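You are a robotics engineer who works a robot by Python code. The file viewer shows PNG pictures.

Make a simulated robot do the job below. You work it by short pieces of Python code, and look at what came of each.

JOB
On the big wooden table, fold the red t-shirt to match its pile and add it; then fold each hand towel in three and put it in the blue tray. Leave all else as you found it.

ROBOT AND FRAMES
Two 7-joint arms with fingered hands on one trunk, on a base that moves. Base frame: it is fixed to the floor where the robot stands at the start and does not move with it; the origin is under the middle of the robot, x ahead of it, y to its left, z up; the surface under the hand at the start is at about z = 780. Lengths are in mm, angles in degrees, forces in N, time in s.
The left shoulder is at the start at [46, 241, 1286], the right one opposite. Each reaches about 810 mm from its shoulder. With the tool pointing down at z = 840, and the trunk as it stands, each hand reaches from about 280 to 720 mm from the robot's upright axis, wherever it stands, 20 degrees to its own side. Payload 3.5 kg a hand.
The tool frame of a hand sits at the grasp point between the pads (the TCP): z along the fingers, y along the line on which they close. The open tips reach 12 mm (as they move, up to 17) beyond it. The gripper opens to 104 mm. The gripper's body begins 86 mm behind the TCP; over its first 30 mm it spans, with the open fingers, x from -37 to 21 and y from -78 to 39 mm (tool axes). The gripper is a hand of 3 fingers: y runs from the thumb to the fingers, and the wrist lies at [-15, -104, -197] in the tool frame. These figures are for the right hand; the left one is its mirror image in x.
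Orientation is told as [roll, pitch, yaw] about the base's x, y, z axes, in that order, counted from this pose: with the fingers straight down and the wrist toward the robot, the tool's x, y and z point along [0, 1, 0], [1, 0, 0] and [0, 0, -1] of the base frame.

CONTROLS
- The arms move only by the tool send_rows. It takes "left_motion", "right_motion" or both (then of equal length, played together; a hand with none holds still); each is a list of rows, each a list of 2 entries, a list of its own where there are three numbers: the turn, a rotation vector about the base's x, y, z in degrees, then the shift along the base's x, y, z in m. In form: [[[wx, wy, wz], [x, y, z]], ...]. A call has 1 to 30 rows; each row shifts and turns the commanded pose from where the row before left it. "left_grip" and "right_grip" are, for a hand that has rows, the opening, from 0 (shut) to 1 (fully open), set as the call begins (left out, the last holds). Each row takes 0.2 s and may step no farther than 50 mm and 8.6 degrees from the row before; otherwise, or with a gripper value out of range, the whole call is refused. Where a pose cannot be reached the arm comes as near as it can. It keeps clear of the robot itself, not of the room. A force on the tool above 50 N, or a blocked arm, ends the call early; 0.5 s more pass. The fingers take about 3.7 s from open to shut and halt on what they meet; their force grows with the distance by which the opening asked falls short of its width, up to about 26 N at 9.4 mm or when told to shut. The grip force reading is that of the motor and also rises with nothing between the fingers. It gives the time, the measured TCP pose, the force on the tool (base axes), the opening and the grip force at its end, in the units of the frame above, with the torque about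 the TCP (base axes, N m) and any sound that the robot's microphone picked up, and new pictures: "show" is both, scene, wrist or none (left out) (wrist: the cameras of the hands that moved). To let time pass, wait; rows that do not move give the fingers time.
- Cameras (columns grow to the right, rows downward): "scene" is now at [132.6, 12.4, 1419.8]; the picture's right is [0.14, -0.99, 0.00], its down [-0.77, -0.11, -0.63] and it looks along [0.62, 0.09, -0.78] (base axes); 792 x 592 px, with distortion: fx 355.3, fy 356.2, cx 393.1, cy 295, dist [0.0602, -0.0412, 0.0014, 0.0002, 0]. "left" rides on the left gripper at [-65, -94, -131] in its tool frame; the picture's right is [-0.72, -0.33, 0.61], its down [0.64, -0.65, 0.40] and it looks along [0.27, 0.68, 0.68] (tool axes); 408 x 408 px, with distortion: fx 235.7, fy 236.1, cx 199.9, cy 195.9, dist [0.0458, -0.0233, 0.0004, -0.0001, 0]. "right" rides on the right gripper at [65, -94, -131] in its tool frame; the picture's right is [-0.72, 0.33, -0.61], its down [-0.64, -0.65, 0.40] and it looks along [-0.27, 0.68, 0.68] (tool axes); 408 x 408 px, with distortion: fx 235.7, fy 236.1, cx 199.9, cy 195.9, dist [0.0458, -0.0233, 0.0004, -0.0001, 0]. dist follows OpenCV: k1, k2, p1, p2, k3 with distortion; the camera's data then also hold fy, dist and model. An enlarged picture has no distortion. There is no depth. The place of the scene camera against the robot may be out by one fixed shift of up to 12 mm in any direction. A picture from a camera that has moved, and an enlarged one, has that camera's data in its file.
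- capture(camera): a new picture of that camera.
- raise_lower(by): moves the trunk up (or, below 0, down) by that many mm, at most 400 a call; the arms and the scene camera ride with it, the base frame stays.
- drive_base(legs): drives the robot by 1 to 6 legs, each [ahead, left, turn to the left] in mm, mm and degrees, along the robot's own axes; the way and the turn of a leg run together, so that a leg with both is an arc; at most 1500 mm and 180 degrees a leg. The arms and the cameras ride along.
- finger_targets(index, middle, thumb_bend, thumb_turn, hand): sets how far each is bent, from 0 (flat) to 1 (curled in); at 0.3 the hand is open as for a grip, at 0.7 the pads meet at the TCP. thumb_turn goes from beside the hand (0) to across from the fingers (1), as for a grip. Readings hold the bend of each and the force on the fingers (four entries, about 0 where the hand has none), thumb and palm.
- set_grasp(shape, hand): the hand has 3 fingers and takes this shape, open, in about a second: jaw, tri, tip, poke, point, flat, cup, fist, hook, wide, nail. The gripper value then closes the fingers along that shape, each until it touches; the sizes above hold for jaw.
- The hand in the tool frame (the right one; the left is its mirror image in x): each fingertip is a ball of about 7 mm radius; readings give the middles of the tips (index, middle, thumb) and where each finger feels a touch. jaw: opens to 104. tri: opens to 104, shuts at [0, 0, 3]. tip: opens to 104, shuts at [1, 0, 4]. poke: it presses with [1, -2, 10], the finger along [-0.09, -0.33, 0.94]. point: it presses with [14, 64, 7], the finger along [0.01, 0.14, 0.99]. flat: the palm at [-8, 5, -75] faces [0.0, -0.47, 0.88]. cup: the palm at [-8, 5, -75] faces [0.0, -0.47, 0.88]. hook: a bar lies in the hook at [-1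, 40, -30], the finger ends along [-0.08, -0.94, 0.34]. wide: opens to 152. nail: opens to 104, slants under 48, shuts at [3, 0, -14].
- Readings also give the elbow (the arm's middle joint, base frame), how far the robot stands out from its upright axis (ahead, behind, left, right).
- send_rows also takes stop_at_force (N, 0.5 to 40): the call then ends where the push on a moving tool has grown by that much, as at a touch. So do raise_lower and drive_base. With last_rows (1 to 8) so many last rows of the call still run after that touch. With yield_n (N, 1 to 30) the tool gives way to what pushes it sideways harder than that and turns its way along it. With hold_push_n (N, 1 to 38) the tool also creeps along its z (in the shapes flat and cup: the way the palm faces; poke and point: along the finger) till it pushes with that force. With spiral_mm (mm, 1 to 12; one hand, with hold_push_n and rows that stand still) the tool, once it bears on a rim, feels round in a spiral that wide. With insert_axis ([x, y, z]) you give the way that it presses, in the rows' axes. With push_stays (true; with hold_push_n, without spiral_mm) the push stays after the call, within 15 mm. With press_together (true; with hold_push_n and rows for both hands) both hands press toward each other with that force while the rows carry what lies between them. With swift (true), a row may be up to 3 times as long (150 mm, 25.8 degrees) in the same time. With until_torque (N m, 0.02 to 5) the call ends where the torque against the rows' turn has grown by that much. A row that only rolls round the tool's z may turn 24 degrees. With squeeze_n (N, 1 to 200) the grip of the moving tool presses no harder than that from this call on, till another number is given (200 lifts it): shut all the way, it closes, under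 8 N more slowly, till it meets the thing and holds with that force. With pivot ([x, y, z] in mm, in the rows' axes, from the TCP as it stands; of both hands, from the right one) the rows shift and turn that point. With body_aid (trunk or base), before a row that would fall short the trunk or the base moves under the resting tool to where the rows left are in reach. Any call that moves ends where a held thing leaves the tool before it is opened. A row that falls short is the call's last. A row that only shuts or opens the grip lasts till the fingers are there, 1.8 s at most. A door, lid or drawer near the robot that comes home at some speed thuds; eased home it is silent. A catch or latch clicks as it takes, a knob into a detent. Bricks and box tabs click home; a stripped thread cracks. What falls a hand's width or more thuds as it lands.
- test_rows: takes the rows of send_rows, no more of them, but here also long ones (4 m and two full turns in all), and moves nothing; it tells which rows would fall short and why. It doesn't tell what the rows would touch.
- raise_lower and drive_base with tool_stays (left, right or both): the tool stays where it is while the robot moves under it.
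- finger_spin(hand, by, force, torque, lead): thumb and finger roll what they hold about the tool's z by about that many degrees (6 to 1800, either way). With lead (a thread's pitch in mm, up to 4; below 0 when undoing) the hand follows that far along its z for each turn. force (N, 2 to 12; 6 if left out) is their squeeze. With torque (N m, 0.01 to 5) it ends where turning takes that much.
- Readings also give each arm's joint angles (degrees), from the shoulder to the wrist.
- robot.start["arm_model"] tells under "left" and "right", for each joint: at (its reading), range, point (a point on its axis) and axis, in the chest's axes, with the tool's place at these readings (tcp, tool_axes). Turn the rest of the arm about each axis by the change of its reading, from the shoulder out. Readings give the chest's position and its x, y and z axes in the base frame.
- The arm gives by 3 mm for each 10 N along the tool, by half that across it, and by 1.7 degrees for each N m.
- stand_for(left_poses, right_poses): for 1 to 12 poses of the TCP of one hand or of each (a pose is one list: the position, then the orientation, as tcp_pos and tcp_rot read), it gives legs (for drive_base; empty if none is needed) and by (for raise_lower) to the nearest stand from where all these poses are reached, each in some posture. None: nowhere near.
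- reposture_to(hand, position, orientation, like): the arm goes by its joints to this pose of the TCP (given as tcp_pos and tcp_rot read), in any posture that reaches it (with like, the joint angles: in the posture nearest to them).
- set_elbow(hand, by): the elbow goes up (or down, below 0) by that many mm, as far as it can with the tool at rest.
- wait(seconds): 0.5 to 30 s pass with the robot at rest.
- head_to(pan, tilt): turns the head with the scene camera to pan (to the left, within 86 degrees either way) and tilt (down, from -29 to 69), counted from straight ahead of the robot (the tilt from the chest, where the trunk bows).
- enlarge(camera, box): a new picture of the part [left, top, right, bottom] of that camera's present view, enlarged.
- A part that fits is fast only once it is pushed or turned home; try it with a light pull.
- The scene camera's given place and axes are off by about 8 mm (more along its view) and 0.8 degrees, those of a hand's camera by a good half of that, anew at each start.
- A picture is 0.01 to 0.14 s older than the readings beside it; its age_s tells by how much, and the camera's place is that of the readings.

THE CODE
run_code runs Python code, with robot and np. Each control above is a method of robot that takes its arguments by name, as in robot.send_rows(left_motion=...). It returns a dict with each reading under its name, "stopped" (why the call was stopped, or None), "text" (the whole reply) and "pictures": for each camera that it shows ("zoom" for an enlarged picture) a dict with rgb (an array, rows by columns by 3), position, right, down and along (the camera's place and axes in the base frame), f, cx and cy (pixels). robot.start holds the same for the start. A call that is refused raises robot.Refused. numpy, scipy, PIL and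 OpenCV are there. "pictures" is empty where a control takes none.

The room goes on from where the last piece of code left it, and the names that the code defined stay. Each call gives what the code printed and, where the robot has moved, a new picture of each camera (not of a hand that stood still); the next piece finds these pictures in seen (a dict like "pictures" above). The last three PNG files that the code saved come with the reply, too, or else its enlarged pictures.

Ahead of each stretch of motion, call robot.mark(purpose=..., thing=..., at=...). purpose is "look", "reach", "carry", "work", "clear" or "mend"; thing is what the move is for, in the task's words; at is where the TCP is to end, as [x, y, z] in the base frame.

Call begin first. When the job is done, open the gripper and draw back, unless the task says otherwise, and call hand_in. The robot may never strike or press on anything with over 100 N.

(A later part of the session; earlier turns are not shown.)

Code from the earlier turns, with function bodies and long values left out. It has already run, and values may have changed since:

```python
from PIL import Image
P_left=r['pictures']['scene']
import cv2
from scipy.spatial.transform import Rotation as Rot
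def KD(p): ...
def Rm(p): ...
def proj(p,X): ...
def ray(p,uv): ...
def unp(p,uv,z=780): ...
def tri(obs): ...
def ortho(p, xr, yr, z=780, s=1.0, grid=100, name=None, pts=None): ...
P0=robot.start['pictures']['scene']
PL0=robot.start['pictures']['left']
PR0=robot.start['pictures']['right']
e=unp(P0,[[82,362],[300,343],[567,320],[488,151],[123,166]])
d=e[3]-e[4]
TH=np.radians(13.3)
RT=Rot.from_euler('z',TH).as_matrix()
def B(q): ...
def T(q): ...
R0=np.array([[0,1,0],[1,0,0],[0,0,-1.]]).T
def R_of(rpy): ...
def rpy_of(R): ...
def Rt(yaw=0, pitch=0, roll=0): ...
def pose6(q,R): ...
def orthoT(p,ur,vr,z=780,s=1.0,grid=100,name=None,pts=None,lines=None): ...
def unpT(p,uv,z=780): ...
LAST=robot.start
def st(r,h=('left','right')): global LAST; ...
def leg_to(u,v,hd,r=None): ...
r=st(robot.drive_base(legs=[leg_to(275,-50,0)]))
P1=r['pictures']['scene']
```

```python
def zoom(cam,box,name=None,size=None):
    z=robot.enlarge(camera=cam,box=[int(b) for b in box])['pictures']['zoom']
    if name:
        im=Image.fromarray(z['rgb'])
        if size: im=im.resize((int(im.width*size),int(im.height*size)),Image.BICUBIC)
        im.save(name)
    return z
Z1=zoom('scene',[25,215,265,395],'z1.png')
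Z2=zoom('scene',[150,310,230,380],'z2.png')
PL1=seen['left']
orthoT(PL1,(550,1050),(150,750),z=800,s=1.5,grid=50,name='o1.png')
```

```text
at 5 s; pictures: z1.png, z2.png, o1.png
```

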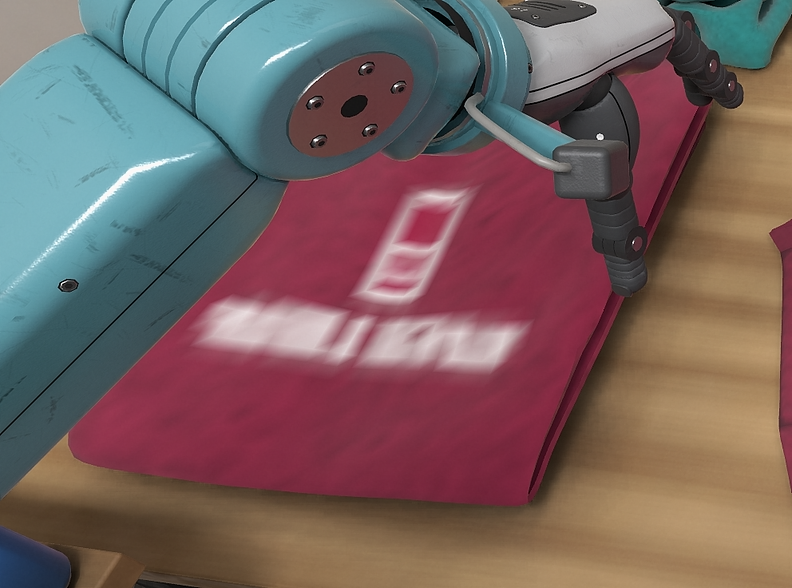

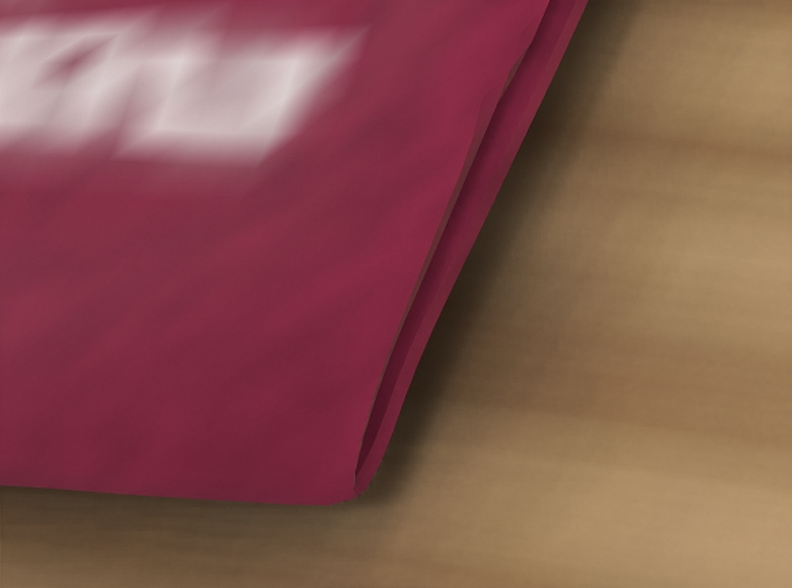

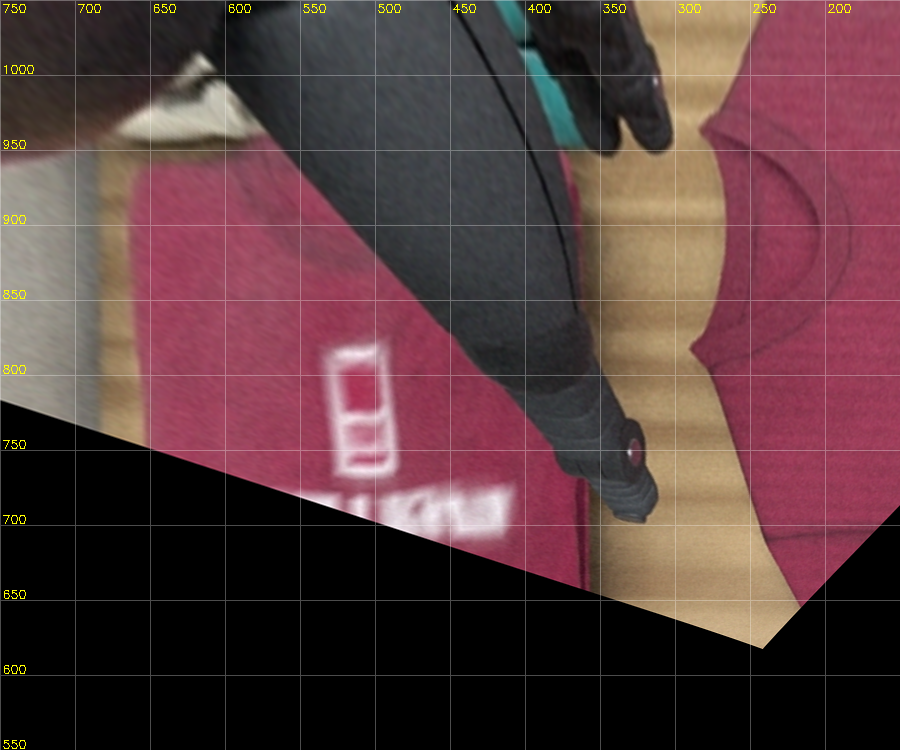

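```python
def tips(r,h):
    R=R_of(r[h+'_tcp_rot']); return np.array(r[h+'_tcp_pos'])+np.array(r[h+'_fingertips'])@R.T
def draw(p,X,name,rad=None):
    im=p['rgb'].copy()
    for x,uv in zip(X,proj(p,X)):
        d=(np.array(x)-p['position'])@np.array(p['along'])
        cv2.circle(im,(int(round(uv[0])),int(round(uv[1]))),max(2,int(round((rad or 0)*p['f']/d))),(0,255,0),1)
    Image.fromarray(im).save(name)
Za=zoom('scene',[180,215,290,315]); Zb=zoom('scene',[430,230,530,310])
draw(Za,tips(LAST,'left'),'z1.png',7); draw(Zb,tips(LAST,'right'),'z2.png',7)
ZL=zoom('left',[70,230,270,408],'z3.png',2)
print(ZL['rgb'].shape,Z1['rgb'].shape)
for z in (780,795,805):
    print(z,unpT(Z1,[[72,455],[532,502],[710,105]],z).tolist(), unpT(P_left,[[419,216],[496,249],[432,315]],z).tolist())
```

```text
(408, 408, 3) (588, 792, 3)
780 [[598.6, 654.7, 780.0], [608.1, 375.4, 780.0], [909.2, 386.0, 780.0]] [[930.6, 664.8, 780.0], [942.9, 384.9, 780.0], [610.4, 367.8, 780.0]]
795 [[593.8, 638.2, 795.0], [603.2, 365.5, 795.0], [897.1, 375.9, 795.0]] [[911.7, 650.7, 795.0], [923.8, 377.2, 795.0], [599.0, 360.7, 795.0]]
805 [[590.8, 627.2, 805.0], [600.0, 358.9, 805.0], [889.2, 369.1, 805.0]] [[899.2, 641.4, 805.0], [911.0, 372.1, 805.0], [591.3, 355.8, 805.0]]
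at 5 s; pictures: z1.png, z2.png, z3.png
```

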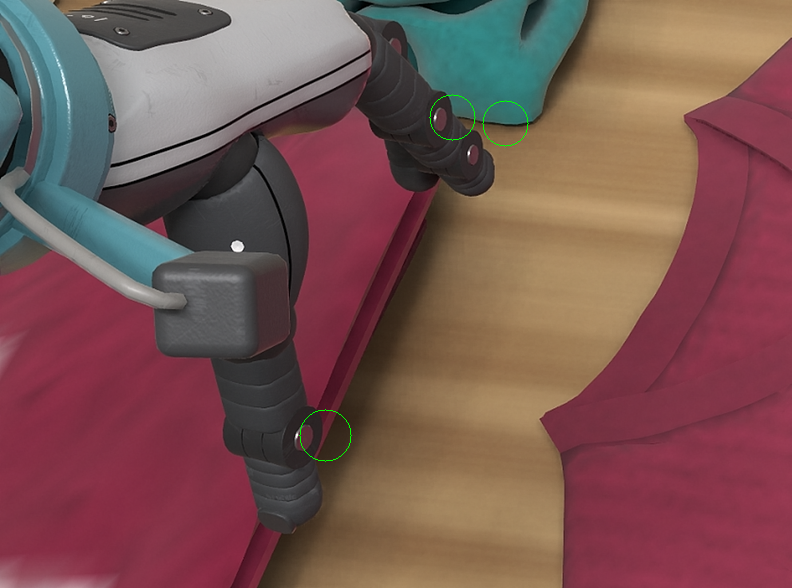

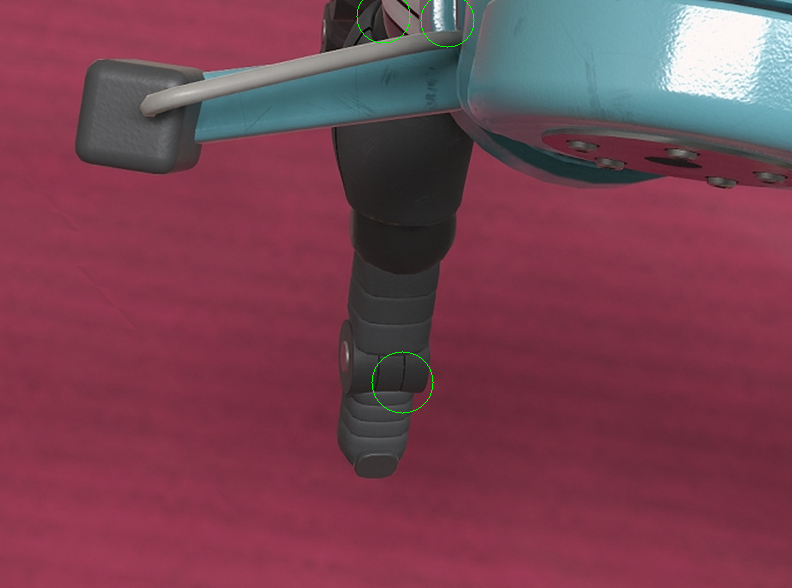

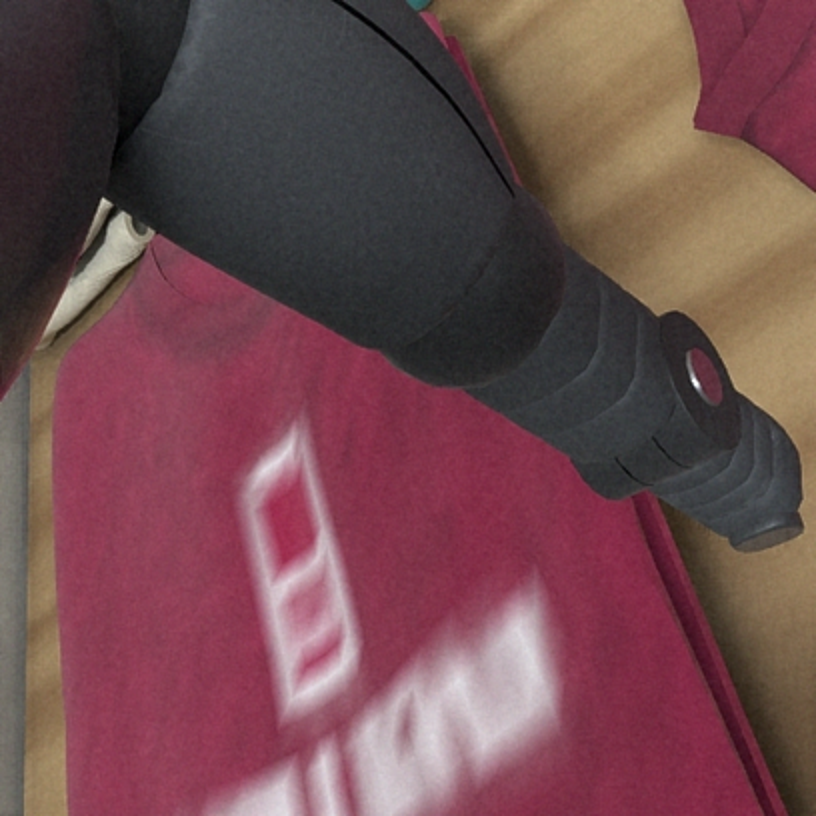

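```python
from scipy.optimize import least_squares
PR1=seen['right']
feats={'neckF':(962,299),'neckN':(809,306),'armpitF':(1121,6),'armpitN':(627,24),'slF1':(1168,-13),'slF2':(1259,112),'slN1':(581,9),
       'hemN':(612,-388),'hemF':(1104,-402),'icon':(882,97),'txt1':(800,30),'txt2':(955,26),'tabNR':(547,-447),'shN':(675,252)}
pics={'P0':(P0,'scene'),'Pl':(P_left,'scene'),'P1':(P1,'scene'),'L0':(PL0,'left'),'L1':(PL1,'left'),'R0':(PR0,'right'),'R1':(PR1,'right')}
def patch(p,c,h,s=1.0): return orthoT(p,(c[0]-h,c[0]+h),(c[1]-h,c[1]+h),z=781,s=s,grid=0)
def chan(im):
    im=im.astype(np.float32); return cv2.GaussianBlur(im[...,1]/(im[...,0]+20),(0,0),1.5)
obs=[];tiles=[]
for fn,c in feats.items():
    ref='P1' if fn!='hemF' else 'P0'
    t=chan(patch(pics[ref][0],c,28)); row=[]
    for pn,(p,cam) in pics.items():
        im=patch(p,c,60); m=cv2.matchTemplate(chan(im),t,cv2.TM_CCOEFF_NORMED); _,sc,_,loc=cv2.minMaxLoc(m)
        q=(c[0]-(loc[1]-32),c[1]-(loc[0]-32),781); uv=proj(p,B(q))[0]
        ok=sc>0.9 and 3<uv[0]<p['rgb'].shape[1]-3 and 3<uv[1]<p['rgb'].shape[0]-3 and 0<loc[0]<64 and 0<loc[1]<64
        if ok: obs.append((fn,pn,uv)); cv2.circle(im,(loc[0]+28,loc[1]+28),3,(0,255,0),1)
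        row.append(im)
    tiles.append(np.vstack(row))
Image.fromarray(np.hstack(tiles)).save('o1.png'); print(len(obs))
ZR=zoom('right',[130,150,280,360],'z1.png',2); ZL2=zoom('left',[130,150,280,360],'z2.png',2)
draw(ZR,tips(LAST,'right'),'z1.png',7); draw(ZL2,tips(LAST,'left'),'z2.png',7)
```

```text
54
at 5 s; pictures: o1.png, z1.png, z2.png
```

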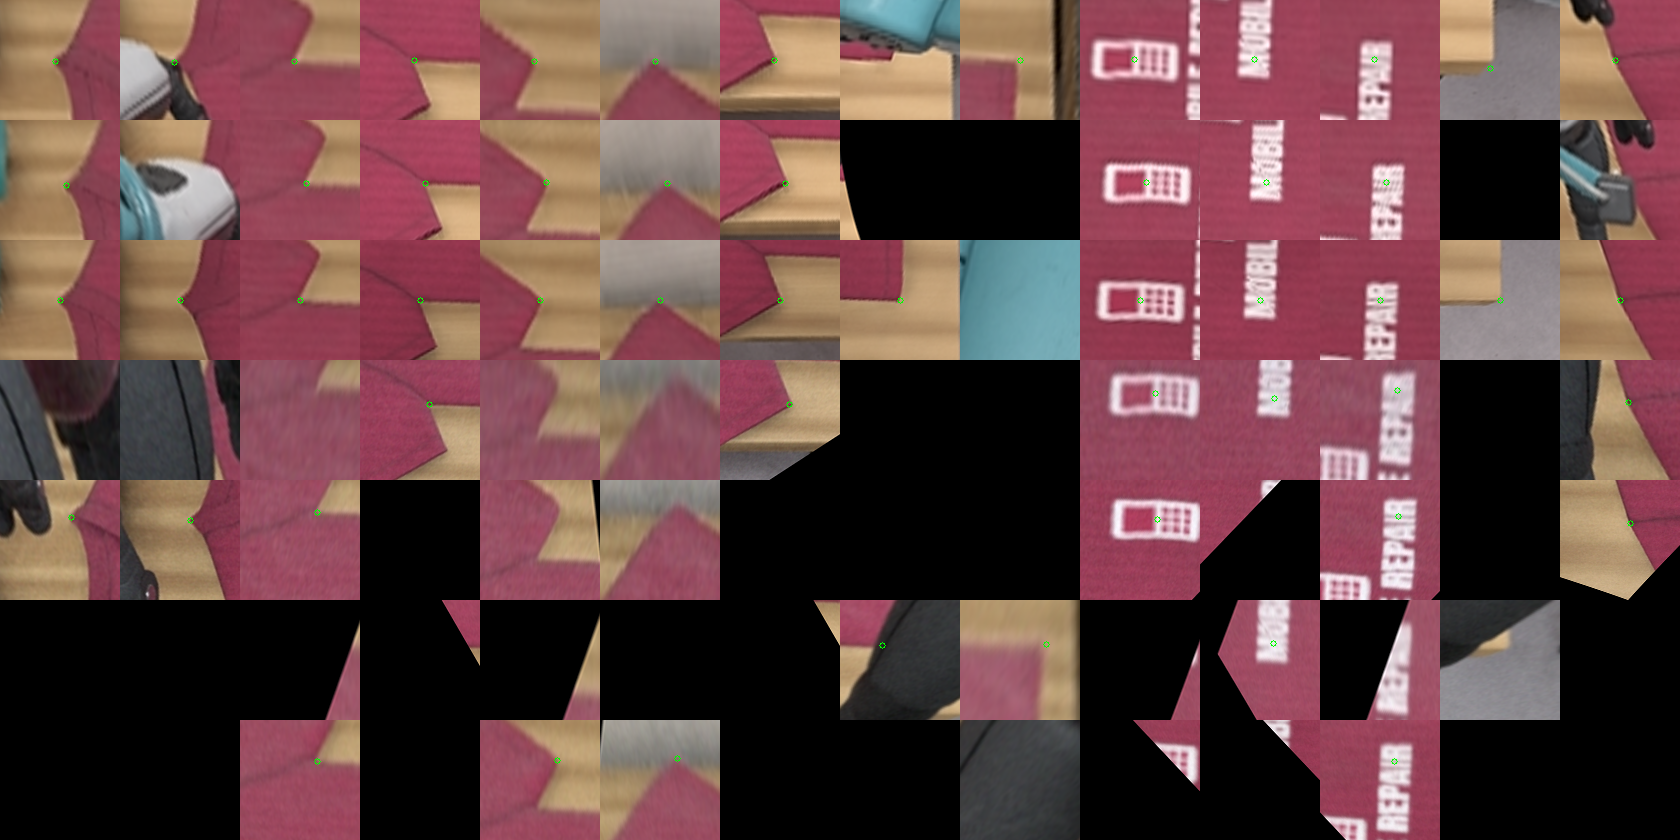

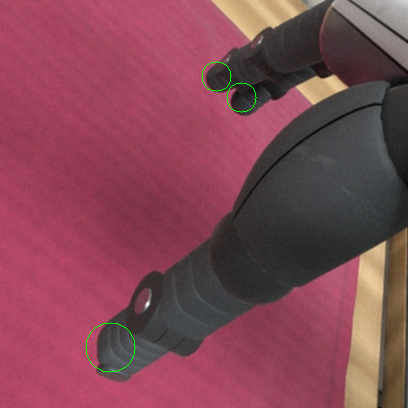

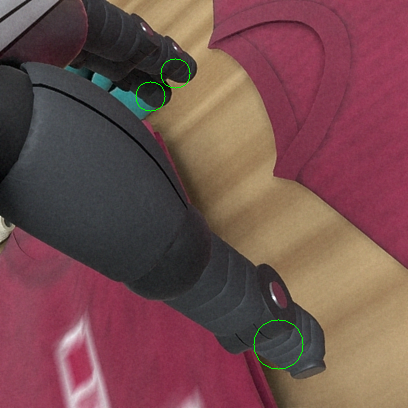

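```python
obs=[o for o in obs if (o[0],o[1]) not in [('neckN','P0'),('hemN','R0')]]
tl,tr_=tips(LAST,'left'),tips(LAST,'right')
tipobs=[(Za,'scene',tl[0],(468,171)),(Za,'scene',tl[1],(412,165)),(Za,'scene',tl[2],(288,500)),(Zb,'scene',tr_[2],(375,440)),
        (ZR,'right',tr_[0],(219,76)),(ZR,'right',tr_[1],(243,99)),(ZR,'right',tr_[2],(121,351)),
        (ZL2,'left',tl[0],(182,69)),(ZL2,'left',tl[1],(157,93)),(ZL2,'left',tl[2],(301,350))]
CAL={'scene':np.zeros(9),'left':np.zeros(9),'right':np.zeros(9)}
def fix(p,cam='scene',cal=None):
    c=(cal or CAL)[cam]; R=Rm(p); q=dict(p)
    R2=Rot.from_rotvec(np.radians(c[:3])).as_matrix()@R
    q['position']=np.array(p['position'])+c[3:6]@R+c[6:9]
    q['right'],q['down'],q['along']=R2
    return q
fn_=list(feats)
def unpack(x):
    cal={'scene':x[:9],'left':np.r_[x[9:15],0,0,0],'right':np.r_[x[15:21],0,0,0]}
    return cal,x[21],x[22:].reshape(-1,2)
ZPRIOR=(781,5)
def res(x):
    cal,z,F=unpack(x); out=[]
    for fn,pn,uv in obs:
        p,cam=pics[pn]; f=F[fn_.index(fn)]
        out+=list((proj(fix(p,cam,cal),B([f[0],f[1],z-(3 if fn=='tabNR' else 0)]))[0]-uv)/0.7)
    for p,cam,X,uv in tipobs:
        out+=list((proj(fix(p,cam,cal),X)[0]-uv)/(6 if cam=='scene' else 3))
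    out+=list(x[:3]/0.6)+list(x[3:6]/6)+list(x[6:9]/6)+list(x[9:12]/0.4)+list(x[12:15]/3)+list(x[15:18]/0.4)+list(x[18:21]/3)+[(z-ZPRIOR[0])/ZPRIOR[1]]
    return np.array(out)
x0=np.r_[np.zeros(21),781,np.array([feats[f] for f in fn_],float).ravel()]
sol=least_squares(res,x0,loss='soft_l1'); CAL,ZT,F=unpack(sol.x)
print({k:np.round(v,2) for k,v in CAL.items()},ZT,np.sqrt(np.mean(sol.fun**2)))
for n,f in zip(fn_,F): print(n,np.round(f))
print(np.round(sol.fun[2*len(obs):2*len(obs)+20],1))
print('pile icon',[ (np.round(T(tri([(fix(Z1),a),(fix(ZL,'left'),np.array(b)/2)])[0]))) for a,b in [((425,225),(287,522)),((478,188),(303,415)),((355,297),(283,722)),((530,323),(537,575))]])
orthoT(fix(P1),(450,1300),(-500,800),z=ZT,s=1,name='o1.png');
```

```text
{'scene': array([-0.11, -0.56, -0.52,  6.47, -9.82,  6.26,  0.19,  5.27,  2.46]), 'left': array([ 0.27, -0.33, -0.4 , -5.03,  0.39,  5.28,  0.  ,  0.  ,  0.  ]), 'right': array([-0.27,  0.24, -0.15, -1.39, -0.8 , -1.66,  0.  ,  0.  ,  0.  ])} 781.8975338974253 0.6239526772980318
neckF [983. 291.]
neckN [830. 300.]
armpitF [1141.   -5.]
armpitN [644.  20.]
slF1 [1188.  -25.]
slF2 [1282.  100.]
slN1 [598.   6.]
hemN [ 624. -394.]
hemF [1120. -422.]
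icon [901.  88.]
txt1 [818.  23.]
txt2 [974.  17.]
tabNR [ 558. -454.]
shN [694. 248.]
[-0.4  0.5  0.1  0.5 -0.7 -0.6 -0.3 -0.5  0.5  1.3  0.8  0.6 -0.7 -0.4
  0.2  0.3 -0.1  0.1 -0.7 -0.3]
pile icon [array([788., 503., 810.]), array([810., 470., 825.]), array([733., 520., 809.]), array([728., 406., 808.])]
at 5 s; pictures: o1.png
```

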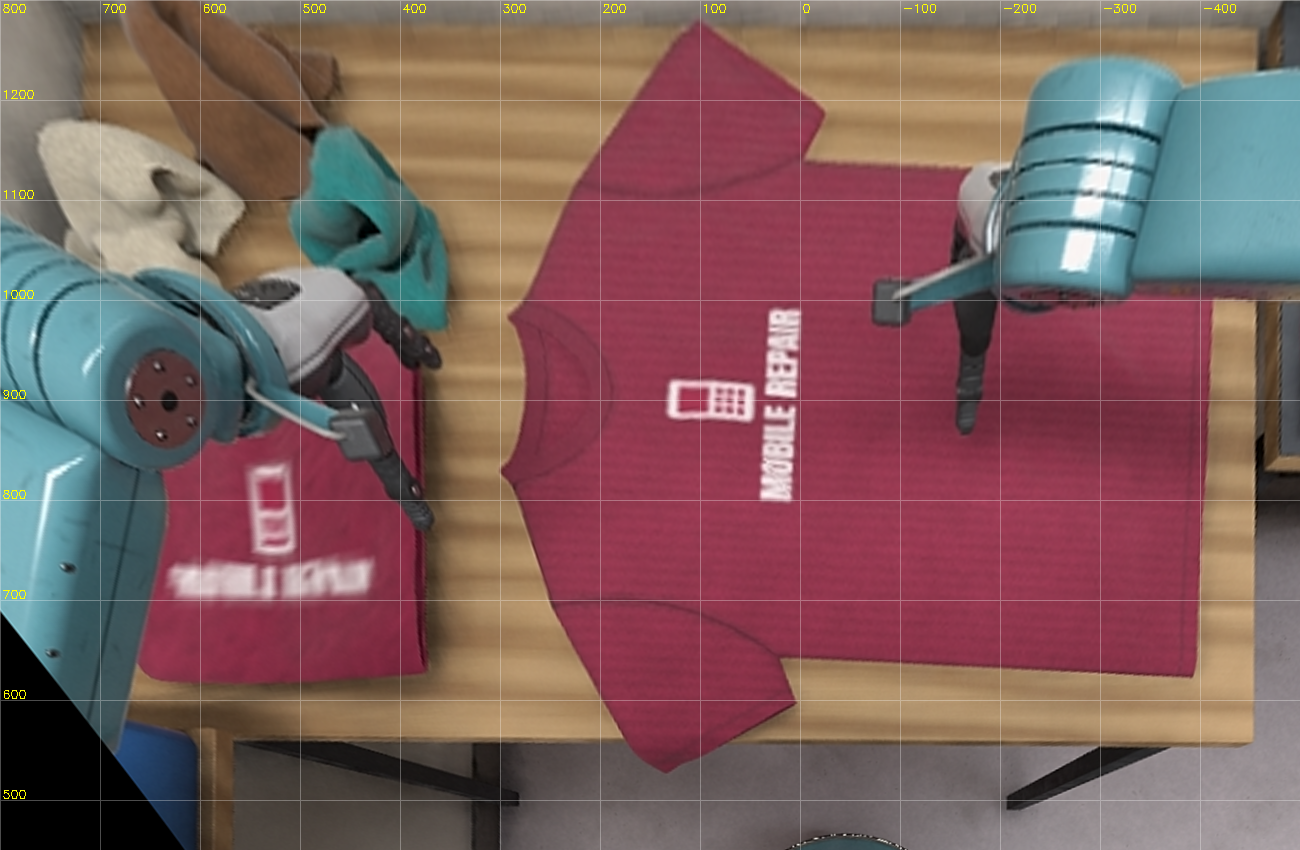

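```python
ims=[orthoT(fix(p,c),(570,1000),(320,700),z=802,s=1.3,grid=50) for p,c in [(P0,'scene'),(P_left,'scene'),(P1,'scene'),(PL0,'left'),(PL1,'left'),(Z1,'scene')]]
Image.fromarray(np.vstack([np.hstack(ims[:3]),np.hstack(ims[3:])])).save('o1.png')
```

```text
at 5 s; pictures: o1.png
```

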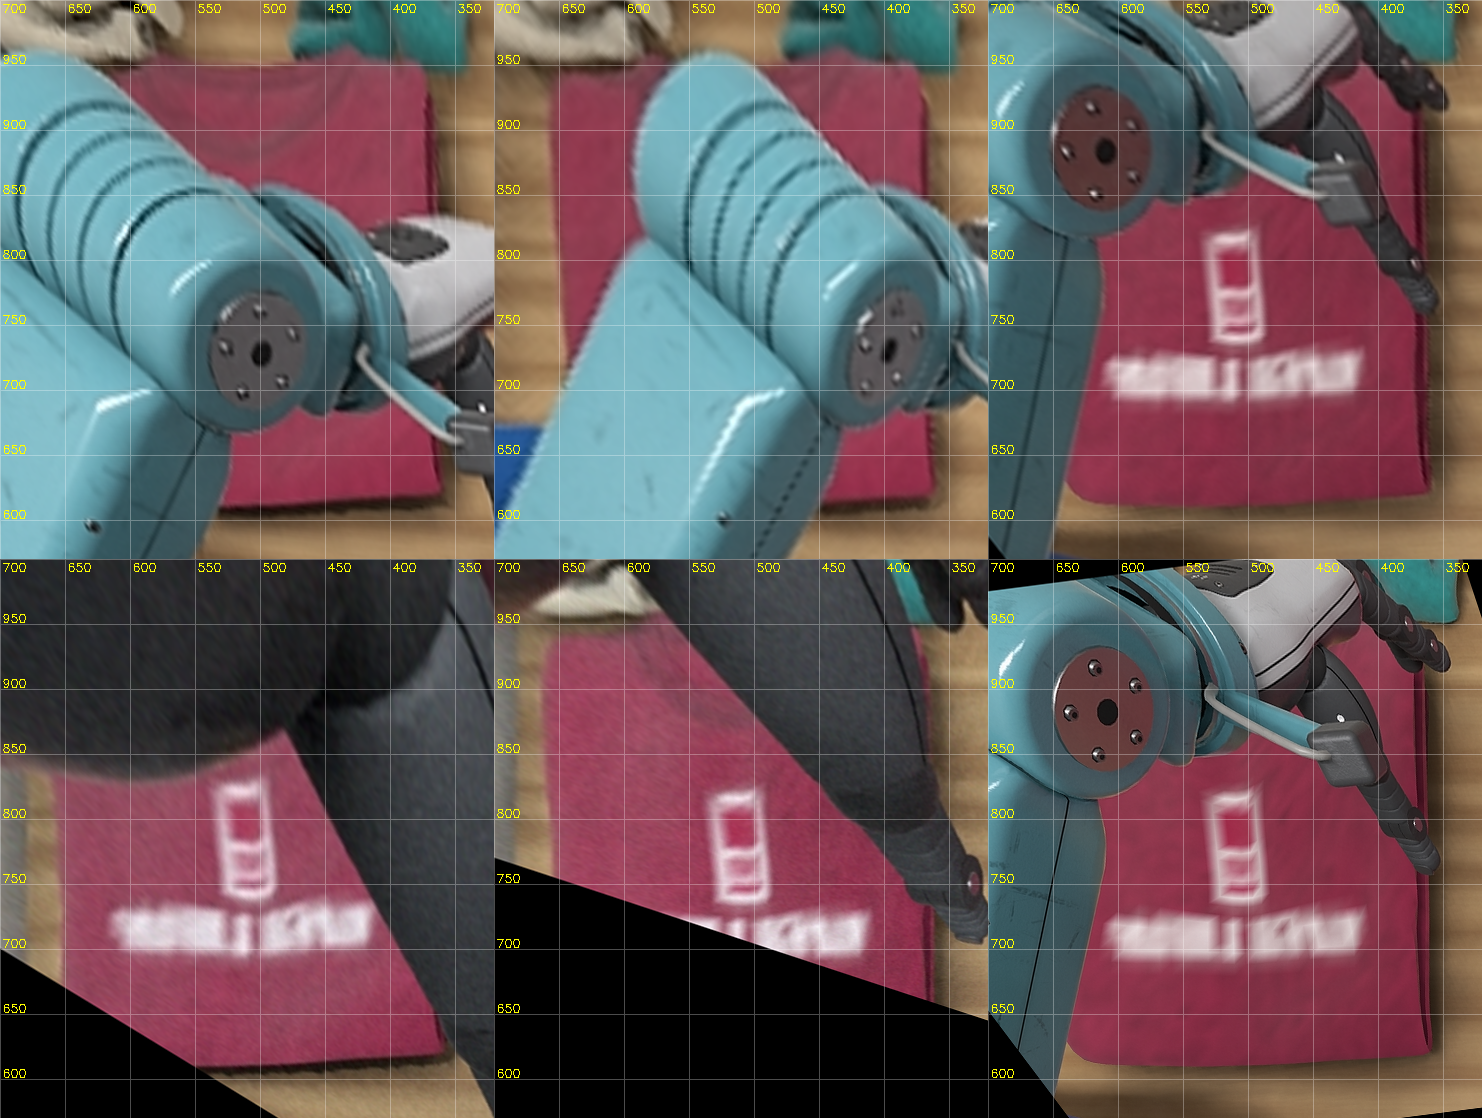

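```python
from scipy.interpolate import PchipInterpolator
from scipy.spatial.transform import Slerp
def cur(h,r=None):
    r=r or LAST
    return T(r[h+'_tcp_pos']),R_of(r[h+'_tcp_rot'])
def plan(paths,step=30,astep=6,ease=True,n=None,start=None):
    # paths: hand -> list of (pos in table axes, R or None); same count for both hands
    W={}
    for h,w in paths.items():
        p,R=(start[h] if start else cur(h)); P=[np.array(p,float)];Rs=[R]
        for q,Rq in w: P.append(np.array(q,float)); Rs.append(Rs[-1] if Rq is None else Rq)
        W[h]=(np.array(P),Rot.from_matrix(np.array(Rs)))
    seg=np.max([np.maximum(np.linalg.norm(np.diff(P,axis=0),axis=1)/step,np.degrees((Rs[1:]*Rs[:-1].inv()).magnitude())/astep) for P,Rs in W.values()],axis=0)
    seg=np.maximum(seg,1e-3); k=np.r_[0,np.cumsum(seg)]
    N=n or max(1,int(np.ceil(k[-1]*1.05+(1 if ease and k[-1]>2 else 0))))
    while True:
        w=np.ones(N)
        if ease and N>=4: w[0]=w[-1]=0.5
        ts=np.r_[0,np.cumsum(w)]/w.sum()*k[-1]; ts[-1]=k[-1]
        out={};ok=True
        for h,(P,Rs) in W.items():
            pp=PchipInterpolator(k,P)(ts); rr=Slerp(k,Rs)(np.clip(ts,0,k[-1]))
            dp=np.diff(pp,axis=0)@RT.T; dr=np.degrees((rr[1:]*rr[:-1].inv()).as_rotvec())
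            if np.linalg.norm(dp,axis=1).max()>49.5 or np.linalg.norm(dr,axis=1).max()>8.5: ok=False
            out[h+'_motion']=[[[float(x) for x in a],[float(x)/1000 for x in b]] for a,b in zip(dr,dp)]
        if ok: return out
        N+=1
def test(paths,**k):
    rows=plan(paths,**k); n=len(next(iter(rows.values())))
    if n>30: rows=plan(paths,step=48,astep=8.3,start=k.get('start'))
    n=len(next(iter(rows.values())))
    if n>30:
        rows={}
        for h,w in paths.items():
            p,R=cur(h); rr=[]
            for q,Rq in w:
                Rq=R if Rq is None else Rq
                rr.append([[float(x) for x in np.degrees(Rot.from_matrix(Rq@R.T).as_rotvec())],[float(x)/1000 for x in B(np.array(q)-p)]]); p,R=np.array(q,float),Rq
            rows[h+'_motion']=rr
    t=robot.test_rows(**rows)['text']; print(n,'rows:',t); return t
def go(paths,step=30,astep=6,ease=True,n=None,quiet=False,**kw):
    rows=plan(paths,step,astep,ease,n); N=len(next(iter(rows.values())))
    parts=int(np.ceil(N/30)); c=int(np.ceil(N/parts))
    for i in range(0,N,c):
        r=robot.send_rows(**{a:b[i:i+c] for a,b in rows.items()},**kw)
        if r['stopped']: break
    st(r,[] if quiet else list(paths))
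    for h,w in paths.items():
        e=np.linalg.norm(cur(h)[0]-np.array(w[-1][0],float))
        if e>4 and 'hold_push_n' not in kw and 'stop_at_force' not in kw: print('  !!',h,'off by',round(e,1), [l for l in r['text'].split('\n') if 'short' in l or 'reach' in l])
    return r
def still(hs,n,**kw):
    return st(robot.send_rows(**{h+'_motion':[[[0,0,0],[0,0,0]]]*n for h in hs},**kw),hs)
def mark(purpose,thing,q): robot.mark(purpose=purpose,thing=thing,at=[round(float(a),1) for a in B(q)])
LR=('left','right')
Rs_=Rt(-2.8)
AL=np.array([761,246,803.]);AR=np.array([728,-381,803.])
up=lambda z:np.array([0,0,z]); nn=np.array([0.9988,-0.049,0])
test({'left':[(AL+up(40),Rs_),(AL,None),(AL+180*nn+up(250),None),(AL-120*nn,None),(AL+170*nn,None),(AL-50*nn+up(250),None)],
      'right':[(AR+up(40),Rs_),(AR,None),(AR+180*nn+up(250),None),(AR-120*nn,None),(AR+170*nn,None),(AR-50*nn+up(250),None)]})
mark('reach','red t-shirt',AL)
r=go({'left':[(AL+up(45),Rs_),(AL+up(4),None)],'right':[(AR+up(45),Rs_),(AR+up(4),None)]},step=35,left_grip=0.62,right_grip=0.62)
print(r['left_fingertips'],r['right_fingertips'])
```

```text
60 rows: right hand would fall short: row 4, 5 (row 4: joint 5, 7 at its end (1 is at the shoulder); short by 28.0 mm and 0.0 degrees; another posture of the arm reaches the last pose; with body_aid the robot looks for a place from which the rows are in reach)
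left fingertips at the last pose, as now bent (base frame): [[693.0, 410.0, 1050.0], [690.0, 427.0, 1049.0], [576.0, 395.0, 1051.0]]
right fingertips at the last pose, as now bent (base frame): [[802.0, -196.0, 1050.0], [807.0, -213.0, 1049.0], [689.0, -223.0, 1051.0]]
t 8.2 stopped None base [279.8, 6.7, 13.1] T [274. -58.] chest [306.2, 19.2, 1287.1]
  left T [760.9 246.1 806.8] rpyT [ 0.1  0.1 -2.6] F [-0.1  0.1  0.4] w 66.3 gf 0.0 ff [0.0, 0.1, 0.1, 0.0, 0.0, 0.0] 
     q [15.0, 36.4, -26.8, 92.2, 22.0, -52.3, 25.9] elb [ 396.  357. 1044.]
  right T [ 728.2 -381.2  807.4] rpyT [ 0.   0.  -2.5] F [-0.7 -0.2  0.4] w 66.3 gf 0.0 ff [0.0, 0.0, 0.1, 0.0, 0.0, 0.0] 
     q [46.0, 60.0, -83.1, 98.1, -163.7, 41.2, -104.3] elb [ 441. -540. 1157.]
[[-5.4, 37.9, 4.0], [10.7, 39.4, 4.3], [-0.1, -39.4, 3.0]] [[5.6, 38.9, 3.3], [-10.9, 39.1, 3.6], [0.3, -40.0, 2.1]]
at 8 s; pictures: scene, right, left
```

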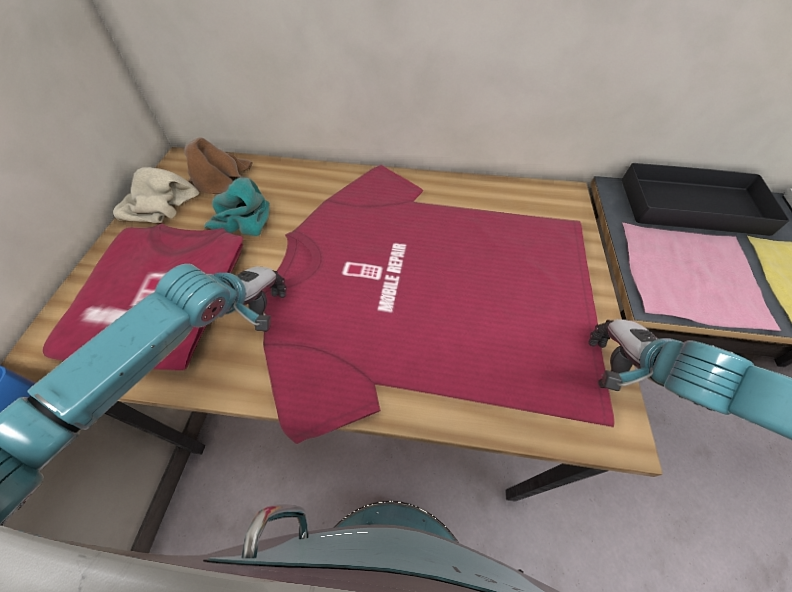

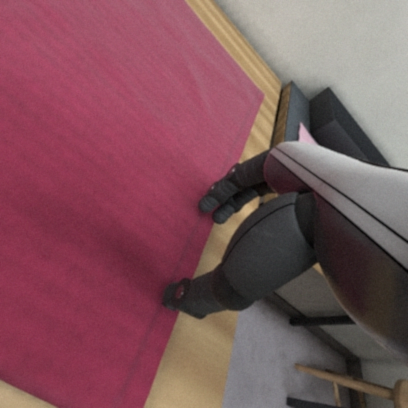

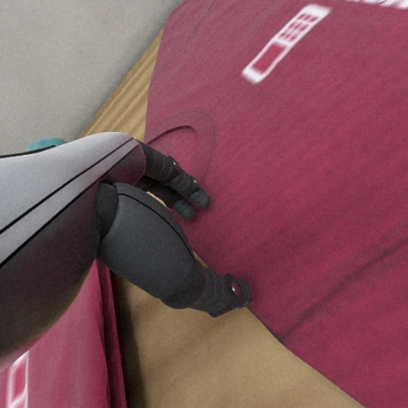

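```python
AM=robot.start['arm_model']
def rv(a,t):
    a=np.array(a,float);a/=np.linalg.norm(a);K=np.array([[0,-a[2],a[1]],[a[2],0,-a[0]],[-a[1],a[0],0]])
    return np.eye(3)+np.sin(t)*K+(1-np.cos(t))*K@K
def chest(r=None):
    r=r or LAST
    return T(r['chest position']),RT.T@np.array(r['chest axes']).T
def fk(h,q,ch=None,jac=False):
    m=AM[h]; c,C=ch or chest(); R=C.copy(); t=c.copy(); pts=[];ax=[]
    for i in range(7):
        p=np.array(m['point'][i]); pts.append(R@p+t); ax.append(R@np.array(m['axis'][i]))
        Ri=rv(m['axis'][i],np.radians(q[i]-m['at'][i])); t=t+R@(p-Ri@p); R=R@Ri
    tcp=R@np.array(m['tcp'])+t; Rtool=RT@R@np.array(m['tool_axes']).T
    if jac:
        J=np.array([np.r_[np.cross(a,tcp-p),a*200] for a,p in zip(ax,pts)]).T
        return tcp,Rtool,J
    return tcp,Rtool,np.array(pts)
def ik(h,p,R,q0,ch=None,it=60,center=0.0):
    rg=np.array(AM[h]['range']); q=np.array(q0,float); mid=rg.mean(1)
    for _ in range(it):
        t,Rq,J=fk(h,q,ch,True); e=np.r_[np.array(p)-t,200*(RT.T@Rot.from_matrix(R@Rq.T).as_rotvec())]
        free=np.ones(7)
        for _2 in range(3):
            Jf=J*free; Jp=Jf.T@np.linalg.inv(Jf@Jf.T+100*np.eye(6)); dq=np.degrees(Jp@e)
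            if center: dq+=(np.eye(7)-Jp@Jf)@(free*center*-((q-mid)/(np.ptp(rg,axis=1)/2))**3)
            bad=((q<=rg[:,0]+1.01)&(dq<0))|((q>=rg[:,1]-1.01)&(dq>0))
            if not bad.any(): break
            free[bad]=0
        dq*=min(1,15/max(1e-9,np.abs(dq).max())); q=np.clip(q+dq,rg[:,0]+1,rg[:,1]-1)
        if np.linalg.norm(e)<0.3: break
    return q,float(np.linalg.norm(e))
for h in LR: print(np.round(fk(h,LAST[h+'_joint angles'])[0],1),cur(h)[0])
qa,e=ik('right',AR+up(90),Rs_,LAST['right_joint angles']); print(np.round(qa),e)
qb,e=ik('right',AR+up(70),Rs_,LAST['left_joint angles']); print(np.round(qb),e)
for s in np.linspace(0,1,9):
    t,R,p=fk('right',qa+(qb-qa)*s); print(np.round(t),np.round(rpy_of(RT.T@R)),np.round(p[3]),np.round(p[5]))
P2=seen['scene']
orthoT(fix(P2),(450,1300),(-500,800),z=ZT,s=1,name='o1.png');
```

```text
[760.4 246.4 806.4] [760.93565213 246.14894539 806.8       ]
[ 728.6 -381.5  807.9] [ 728.24753774 -381.15619342  807.4       ]
[  54.   68.  -82.  112. -152.   50. -110.] 0.001268146071662354
[  8.  45. -19. 109.  24. -63.  34.] 0.0018550157215804755
[ 728. -381.  893.] [-0. -0. -3.] [ 431. -562. 1200.] [ 623. -391. 1090.]
[ 719. -267.  919.] [ 37.  16. -15.] [ 433. -555. 1183.] [ 629. -378. 1090.]
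[ 737. -196.  992.] [ 74.  41. -16.] [ 433. -548. 1166.] [ 633. -368. 1090.]
[ 779. -190. 1069.] [136.  62.  15.] [ 429. -540. 1148.] [ 636. -361. 1090.]
[ 828. -242. 1108.] [-146.   50.   65.] [ 422. -532. 1130.] [ 637. -358. 1089.]
[ 857. -319. 1088.] [-106.   20.   71.] [ 412. -524. 1113.] [ 637. -360. 1086.]
[ 849. -381. 1020.] [-73.  -5.  55.] [ 399. -516. 1097.] [ 635. -366. 1083.]
[ 802. -402.  936.] [-34. -14.  26.] [ 384. -508. 1082.] [ 631. -376. 1077.]
[ 728. -381.  873.] [-0. -0. -3.] [ 365. -499. 1069.] [ 623. -391. 1070.]
at 8 s; pictures: o1.png
```

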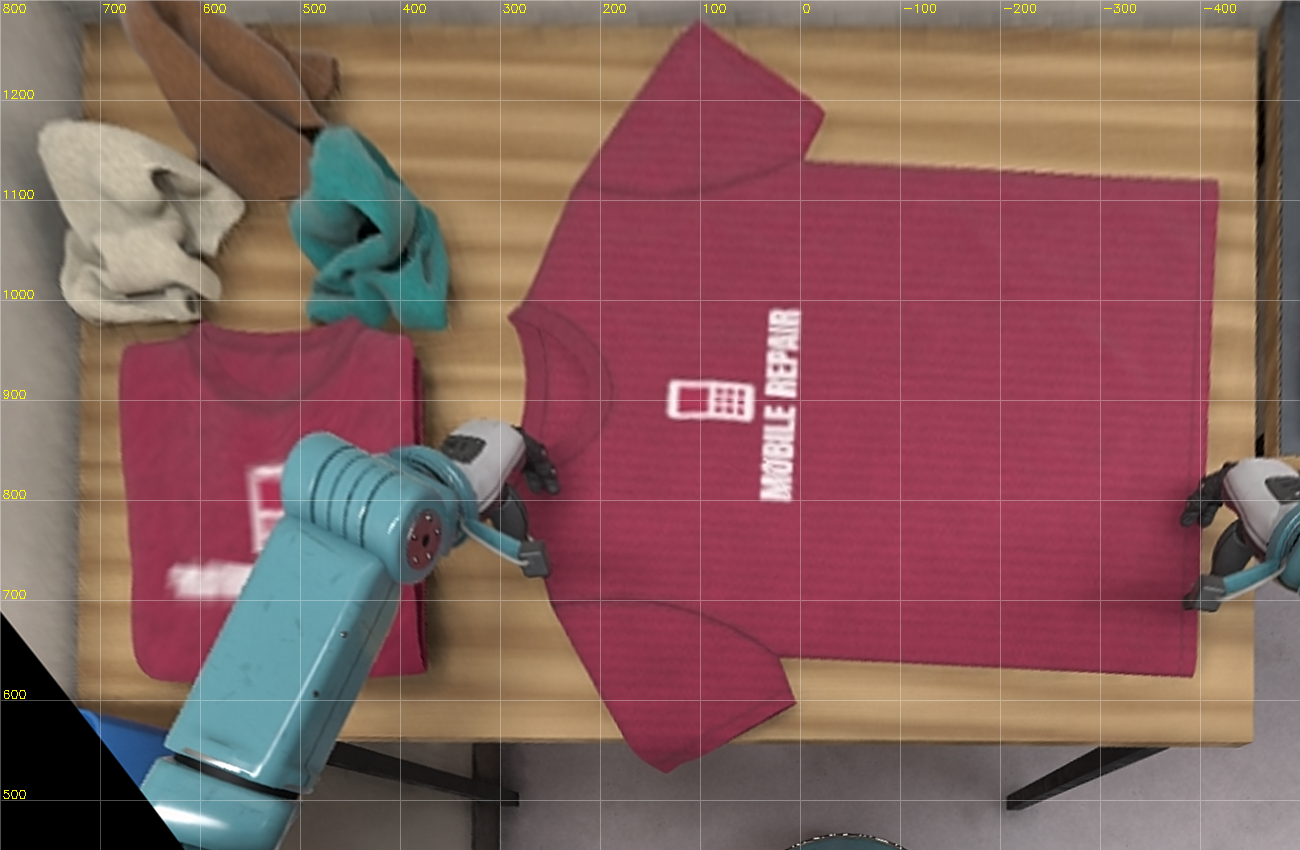

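```python
mark('reach','red t-shirt',AR)
r=go({'right':[(AR+up(70),Rs_)]})
p6=pose6(AR+up(62),Rs_)
try:
    r=st(robot.reposture_to(hand='right',position=p6[:3],orientation=p6[3:],like=[float(a) for a in qb]))
except robot.Refused as ex: print('refused',ex)
```

```text
t 9.5 stopped None base [279.8, 6.7, 13.1] T [274. -58.] chest [306.3, 19.0, 1287.1]
  right T [ 727.4 -380.9  873.1] rpyT [ 0.  -0.1 -3.1] F [-0.5  0.5 -0.1] w 66.3 gf 0.0 ff [0.1, 0.1, 0.1, 0.1, 0.0, 0.1] 
     q [51.6, 66.4, -81.6, 109.5, -155.6, 48.5, -108.4] elb [ 432. -557. 1190.]
t 13.7 stopped None base [279.8, 6.7, 13.1] T [274. -58.] chest [306.1, 18.9, 1287.9]
  left T [760.9 245.7 807.2] rpyT [ 0.1  0.1 -2.6] F [-0.1  0.3 -0.3] w 66.3 gf 0.1 ff [0.0, 0.1, 0.0, 0.0, 0.0, 0.1] 
     q [15.0, 36.3, -26.8, 92.1, 21.9, -52.2, 25.9] elb [ 396.  357. 1045.]
  right T [ 728.3 -380.9  864.7] rpyT [ 0.2  0.  -2.9] F [-0.6  0.  -0.6] w 66.3 gf 0.1 ff [0.1, 0.0, 0.0, 0.1, 0.0, 0.1] 
     q [8.0, 44.0, -19.2, 107.8, 23.6, -61.5, 33.1] elb [ 364. -495. 1065.]
at 14 s; pictures: scene, right
```

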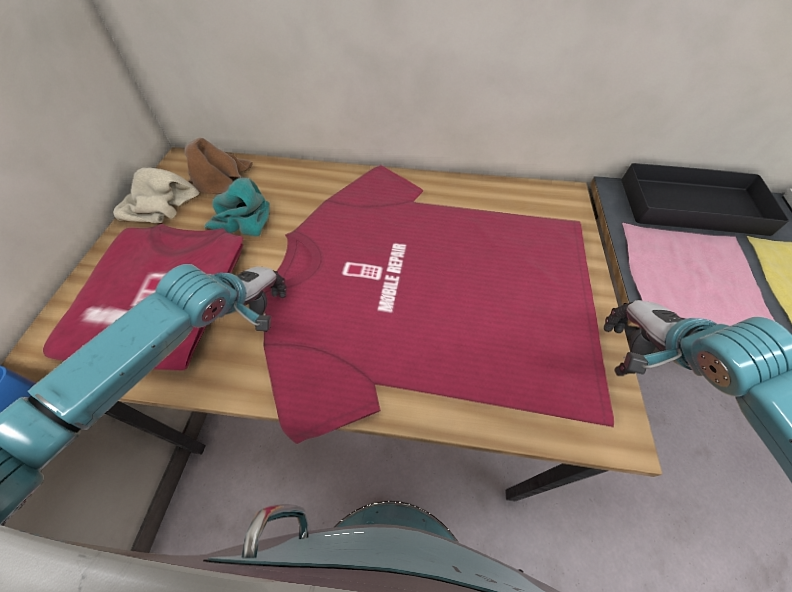

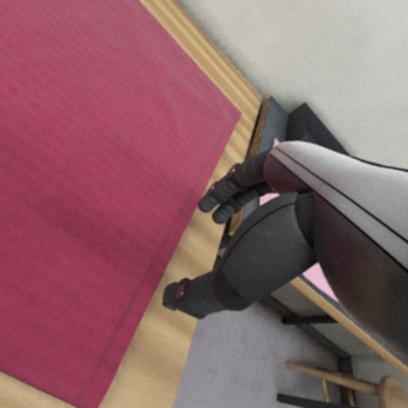

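```python
Rs_=Rt(-2.8,-0.7)
AL=np.array([761,243,800.]);AR=np.array([728,-379,800.])
r=go({'left':[(AL,Rs_)],'right':[(AR,Rs_)]},step=25)
r=still(LR,5,hold_push_n=7)
print(r['text'])
```

```text
t 15.0 stopped None base [279.8, 6.7, 13.1] T [274. -58.] chest [306.0, 19.0, 1287.9]
  left T [760.8 243.8 800.1] rpyT [-0.1 -0.8 -3.1] F [0.4 0.6 0.2] w 66.3 gf 0.1 ff [0.1, 0.0, 0.0, 0.0, 0.1, 0.0] 
     q [14.4, 35.8, -26.9, 91.1, 21.3, -49.8, 25.6] elb [ 393.  354. 1043.]
  right T [ 728.5 -379.1  800.4] rpyT [-0.3 -0.6 -2.8] F [-0.2  0.1  0.1] w 66.3 gf 0.0 ff [0.0, 0.1, 0.0, 0.0, 0.1, 0.0] 
     q [6.8, 38.6, -22.0, 97.0, 17.7, -51.2, 31.7] elb [ 359. -472. 1046.]
t 16.8 stopped None base [279.8, 6.7, 13.1] T [274. -58.] chest [305.1, 18.8, 1288.0]
  left T [761.8 242.9 793.1] rpyT [-0.1 -0.7 -3.1] F [0.  0.5 5.4] w 65.7 gf 5.6 ff [0.1, 0.1, 0.0, 0.0, 0.0, 0.0] 
     q [14.8, 35.0, -27.4, 89.2, 21.1, -48.7, 25.1] elb [ 395.  350. 1041.]
  right T [ 728.8 -379.   793.3] rpyT [-0.2 -0.6 -2.8] F [-1.1  0.7  7.3] w 59.8 gf 2.6 ff [0.1, 0.0, 0.0, 0.1, 0.0, 0.0] 
     q [7.0, 38.0, -22.4, 95.3, 17.4, -50.0, 31.4] elb [ 361. -470. 1044.]
t: 16.8
left_tcp_pos: [685.5, 411.6, 793.1]
left_tcp_rot: [-0.1, -0.7, 10.2]
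left_contact_force: [-0.1, 0.5, 5.4]
left_mean force: [-0.04, 0.33, 3.79]
left_torque: [-0.08, 0.24, -0.01]
left_gripper_width: 65.7
left_grip_force: 5.6
left_shape: jaw
left_bend: [0.46, 0.46, 0.44, 0.99]
left_finger forces: [0.1, 0.1, 0.0, 0.0, 0.0, 0.0]
left_fingertips: [[-6.2, 37.7, 3.9], [10.7, 39.4, 4.3], [-0.4, -41.2, 3.0]]
left_joint angles: [14.8, 35.0, -27.4, 89.2, 21.1, -48.7, 25.1]
left_elbow: [304.0, 432.0, 1041.0]
right_tcp_pos: [796.4, -201.2, 793.3]
right_tcp_rot: [-0.2, -0.6, 10.5]
right_contact_force: [-1.2, 0.4, 7.3]
right_mean force: [-0.51, 0.33, 3.81]
right_torque: [-0.1, 0.14, -0.03]
right_gripper_width: 59.8
right_grip_force: 2.6
right_shape: jaw
right_bend: [0.48, 0.48, 0.46, 1.0]
right_finger forces: [0.1, 0.0, 0.0, 0.1, 0.0, 0.0]
right_fingertips: [[6.1, 35.7, 4.4], [-11.0, 35.9, 4.0], [-0.2, -37.1, 2.7]]
right_joint angles: [7.0, 38.0, -22.4, 95.3, 17.4, -50.0, 31.4]
right_elbow: [459.0, -374.0, 1044.0]
left joints allow a turn about the tool's z of: [100.0, -140.0]
right joints allow a turn about the tool's z of: [160.0, -120.0]
trunk travel left (down, up): [-381.0, 373.0]
robot x, y, heading: [279.8, 6.7, 13.1]
stands out: [560.0, 240.0, 480.0, 490.0]
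chest position: [305.1, 18.8, 1288.0]
chest axes: [[0.9713, 0.227, -0.0704], [-0.2276, 0.9738, -0.0001], [0.0685, 0.0161, 0.9975]]
head pan, tilt: [8.1, 56.0]
at 17 s; pictures: scene, right, left
```

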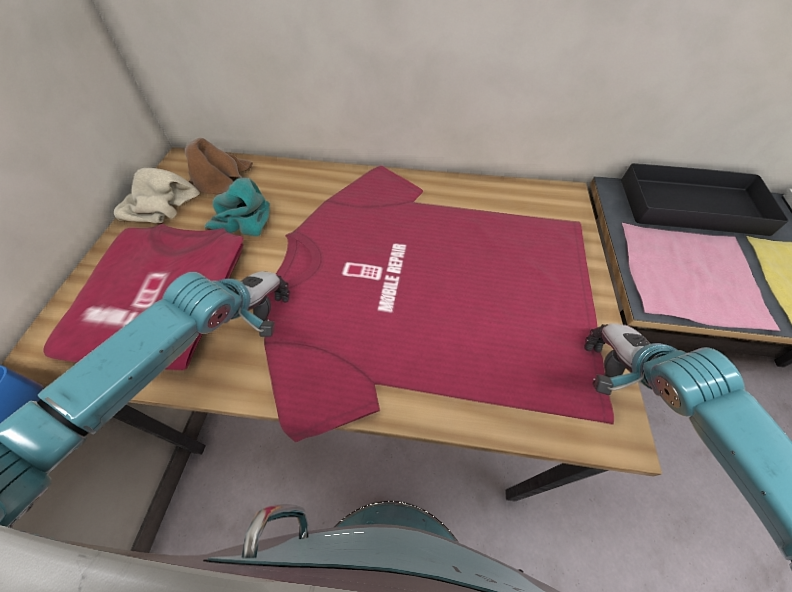

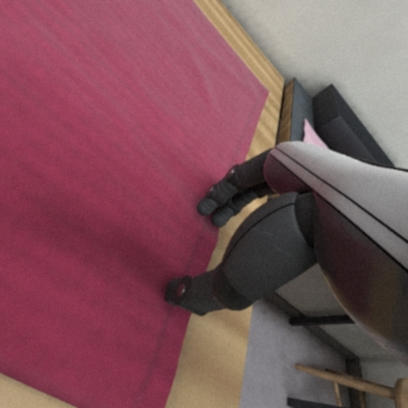

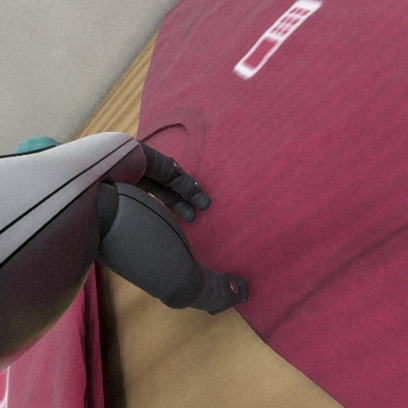

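```python
mark('work','red t-shirt',AL)
r=still(LR,13,hold_push_n=7,left_grip=0,right_grip=0)
print(r['left_fingertips'],r['right_fingertips'])
pl,pr=cur('left')[0],cur('right')[0]
if max(r['left_gripper_width'],r['right_gripper_width'])<15:
    r=go({'left':[(pl+up(45)+nn*10,None)],'right':[(pr+up(45)+nn*10,None)]},step=12)
zoom('scene',[540,290,680,440],'z1.png');zoom('scene',[220,230,360,370],'z2.png');zoom('right',[90,150,290,350],'z3.png',2);
```

```text
t 20.6 stopped None base [279.8, 6.6, 13.0] T [274. -58.] chest [305.2, 18.2, 1288.0]
  left T [761.7 241.6 792.7] rpyT [-0.3 -1.2 -3.2] F [-0.7 -0.9  7.9] w 6.2 gf 26.4 ff [0.1, 0.0, 0.1, 0.0, 0.0, 0.1] 
     q [14.4, 35.0, -27.2, 89.3, 20.9, -48.0, 25.2] elb [ 394.  351. 1041.]
  right T [ 729.3 -380.4  792.6] rpyT [-0.3 -1.  -2.9] F [ 0.  -0.8  7.2] w 5.9 gf 25.6 ff [0.0, 0.0, 0.0, 0.0, 0.1, 0.0] 
     q [6.9, 37.8, -22.2, 95.1, 17.0, -49.5, 31.5] elb [ 360. -469. 1043.]
[[-5.6, 9.8, 3.1], [12.3, 9.2, 3.1], [-1.5, -4.7, 0.1]] [[11.8, 8.3, 3.6], [-12.0, 5.2, 2.1], [4.4, -4.4, 0.1]]
t 22.7 stopped None base [279.8, 6.7, 13.1] T [274. -58.] chest [306.1, 19.0, 1287.9]
  left T [771.3 242.8 834.4] rpyT [-0.1 -0.9 -3.1] F [ 0.1 -0.2 -0.2] w 5.9 gf 26.3 ff [0.0, 0.0, 0.0, 0.0, 0.1, 0.0] 
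     q [16.8, 37.2, -26.1, 95.1, 23.5, -55.4, 25.5] elb [ 403.  360. 1050.]
  right T [ 738.9 -379.2  834.2] rpyT [-0.3 -0.6 -2.8] F [-0.6  0.6  0.5] w 0.9 gf 25.7 ff [0.1, 0.0, 0.0, 0.0, 0.0, 0.1] 
     q [9.0, 40.3, -21.0, 101.1, 20.5, -56.7, 31.4] elb [ 369. -480. 1053.]
at 23 s; pictures: scene, right, left, z1.png, z2.png, z3.png
```

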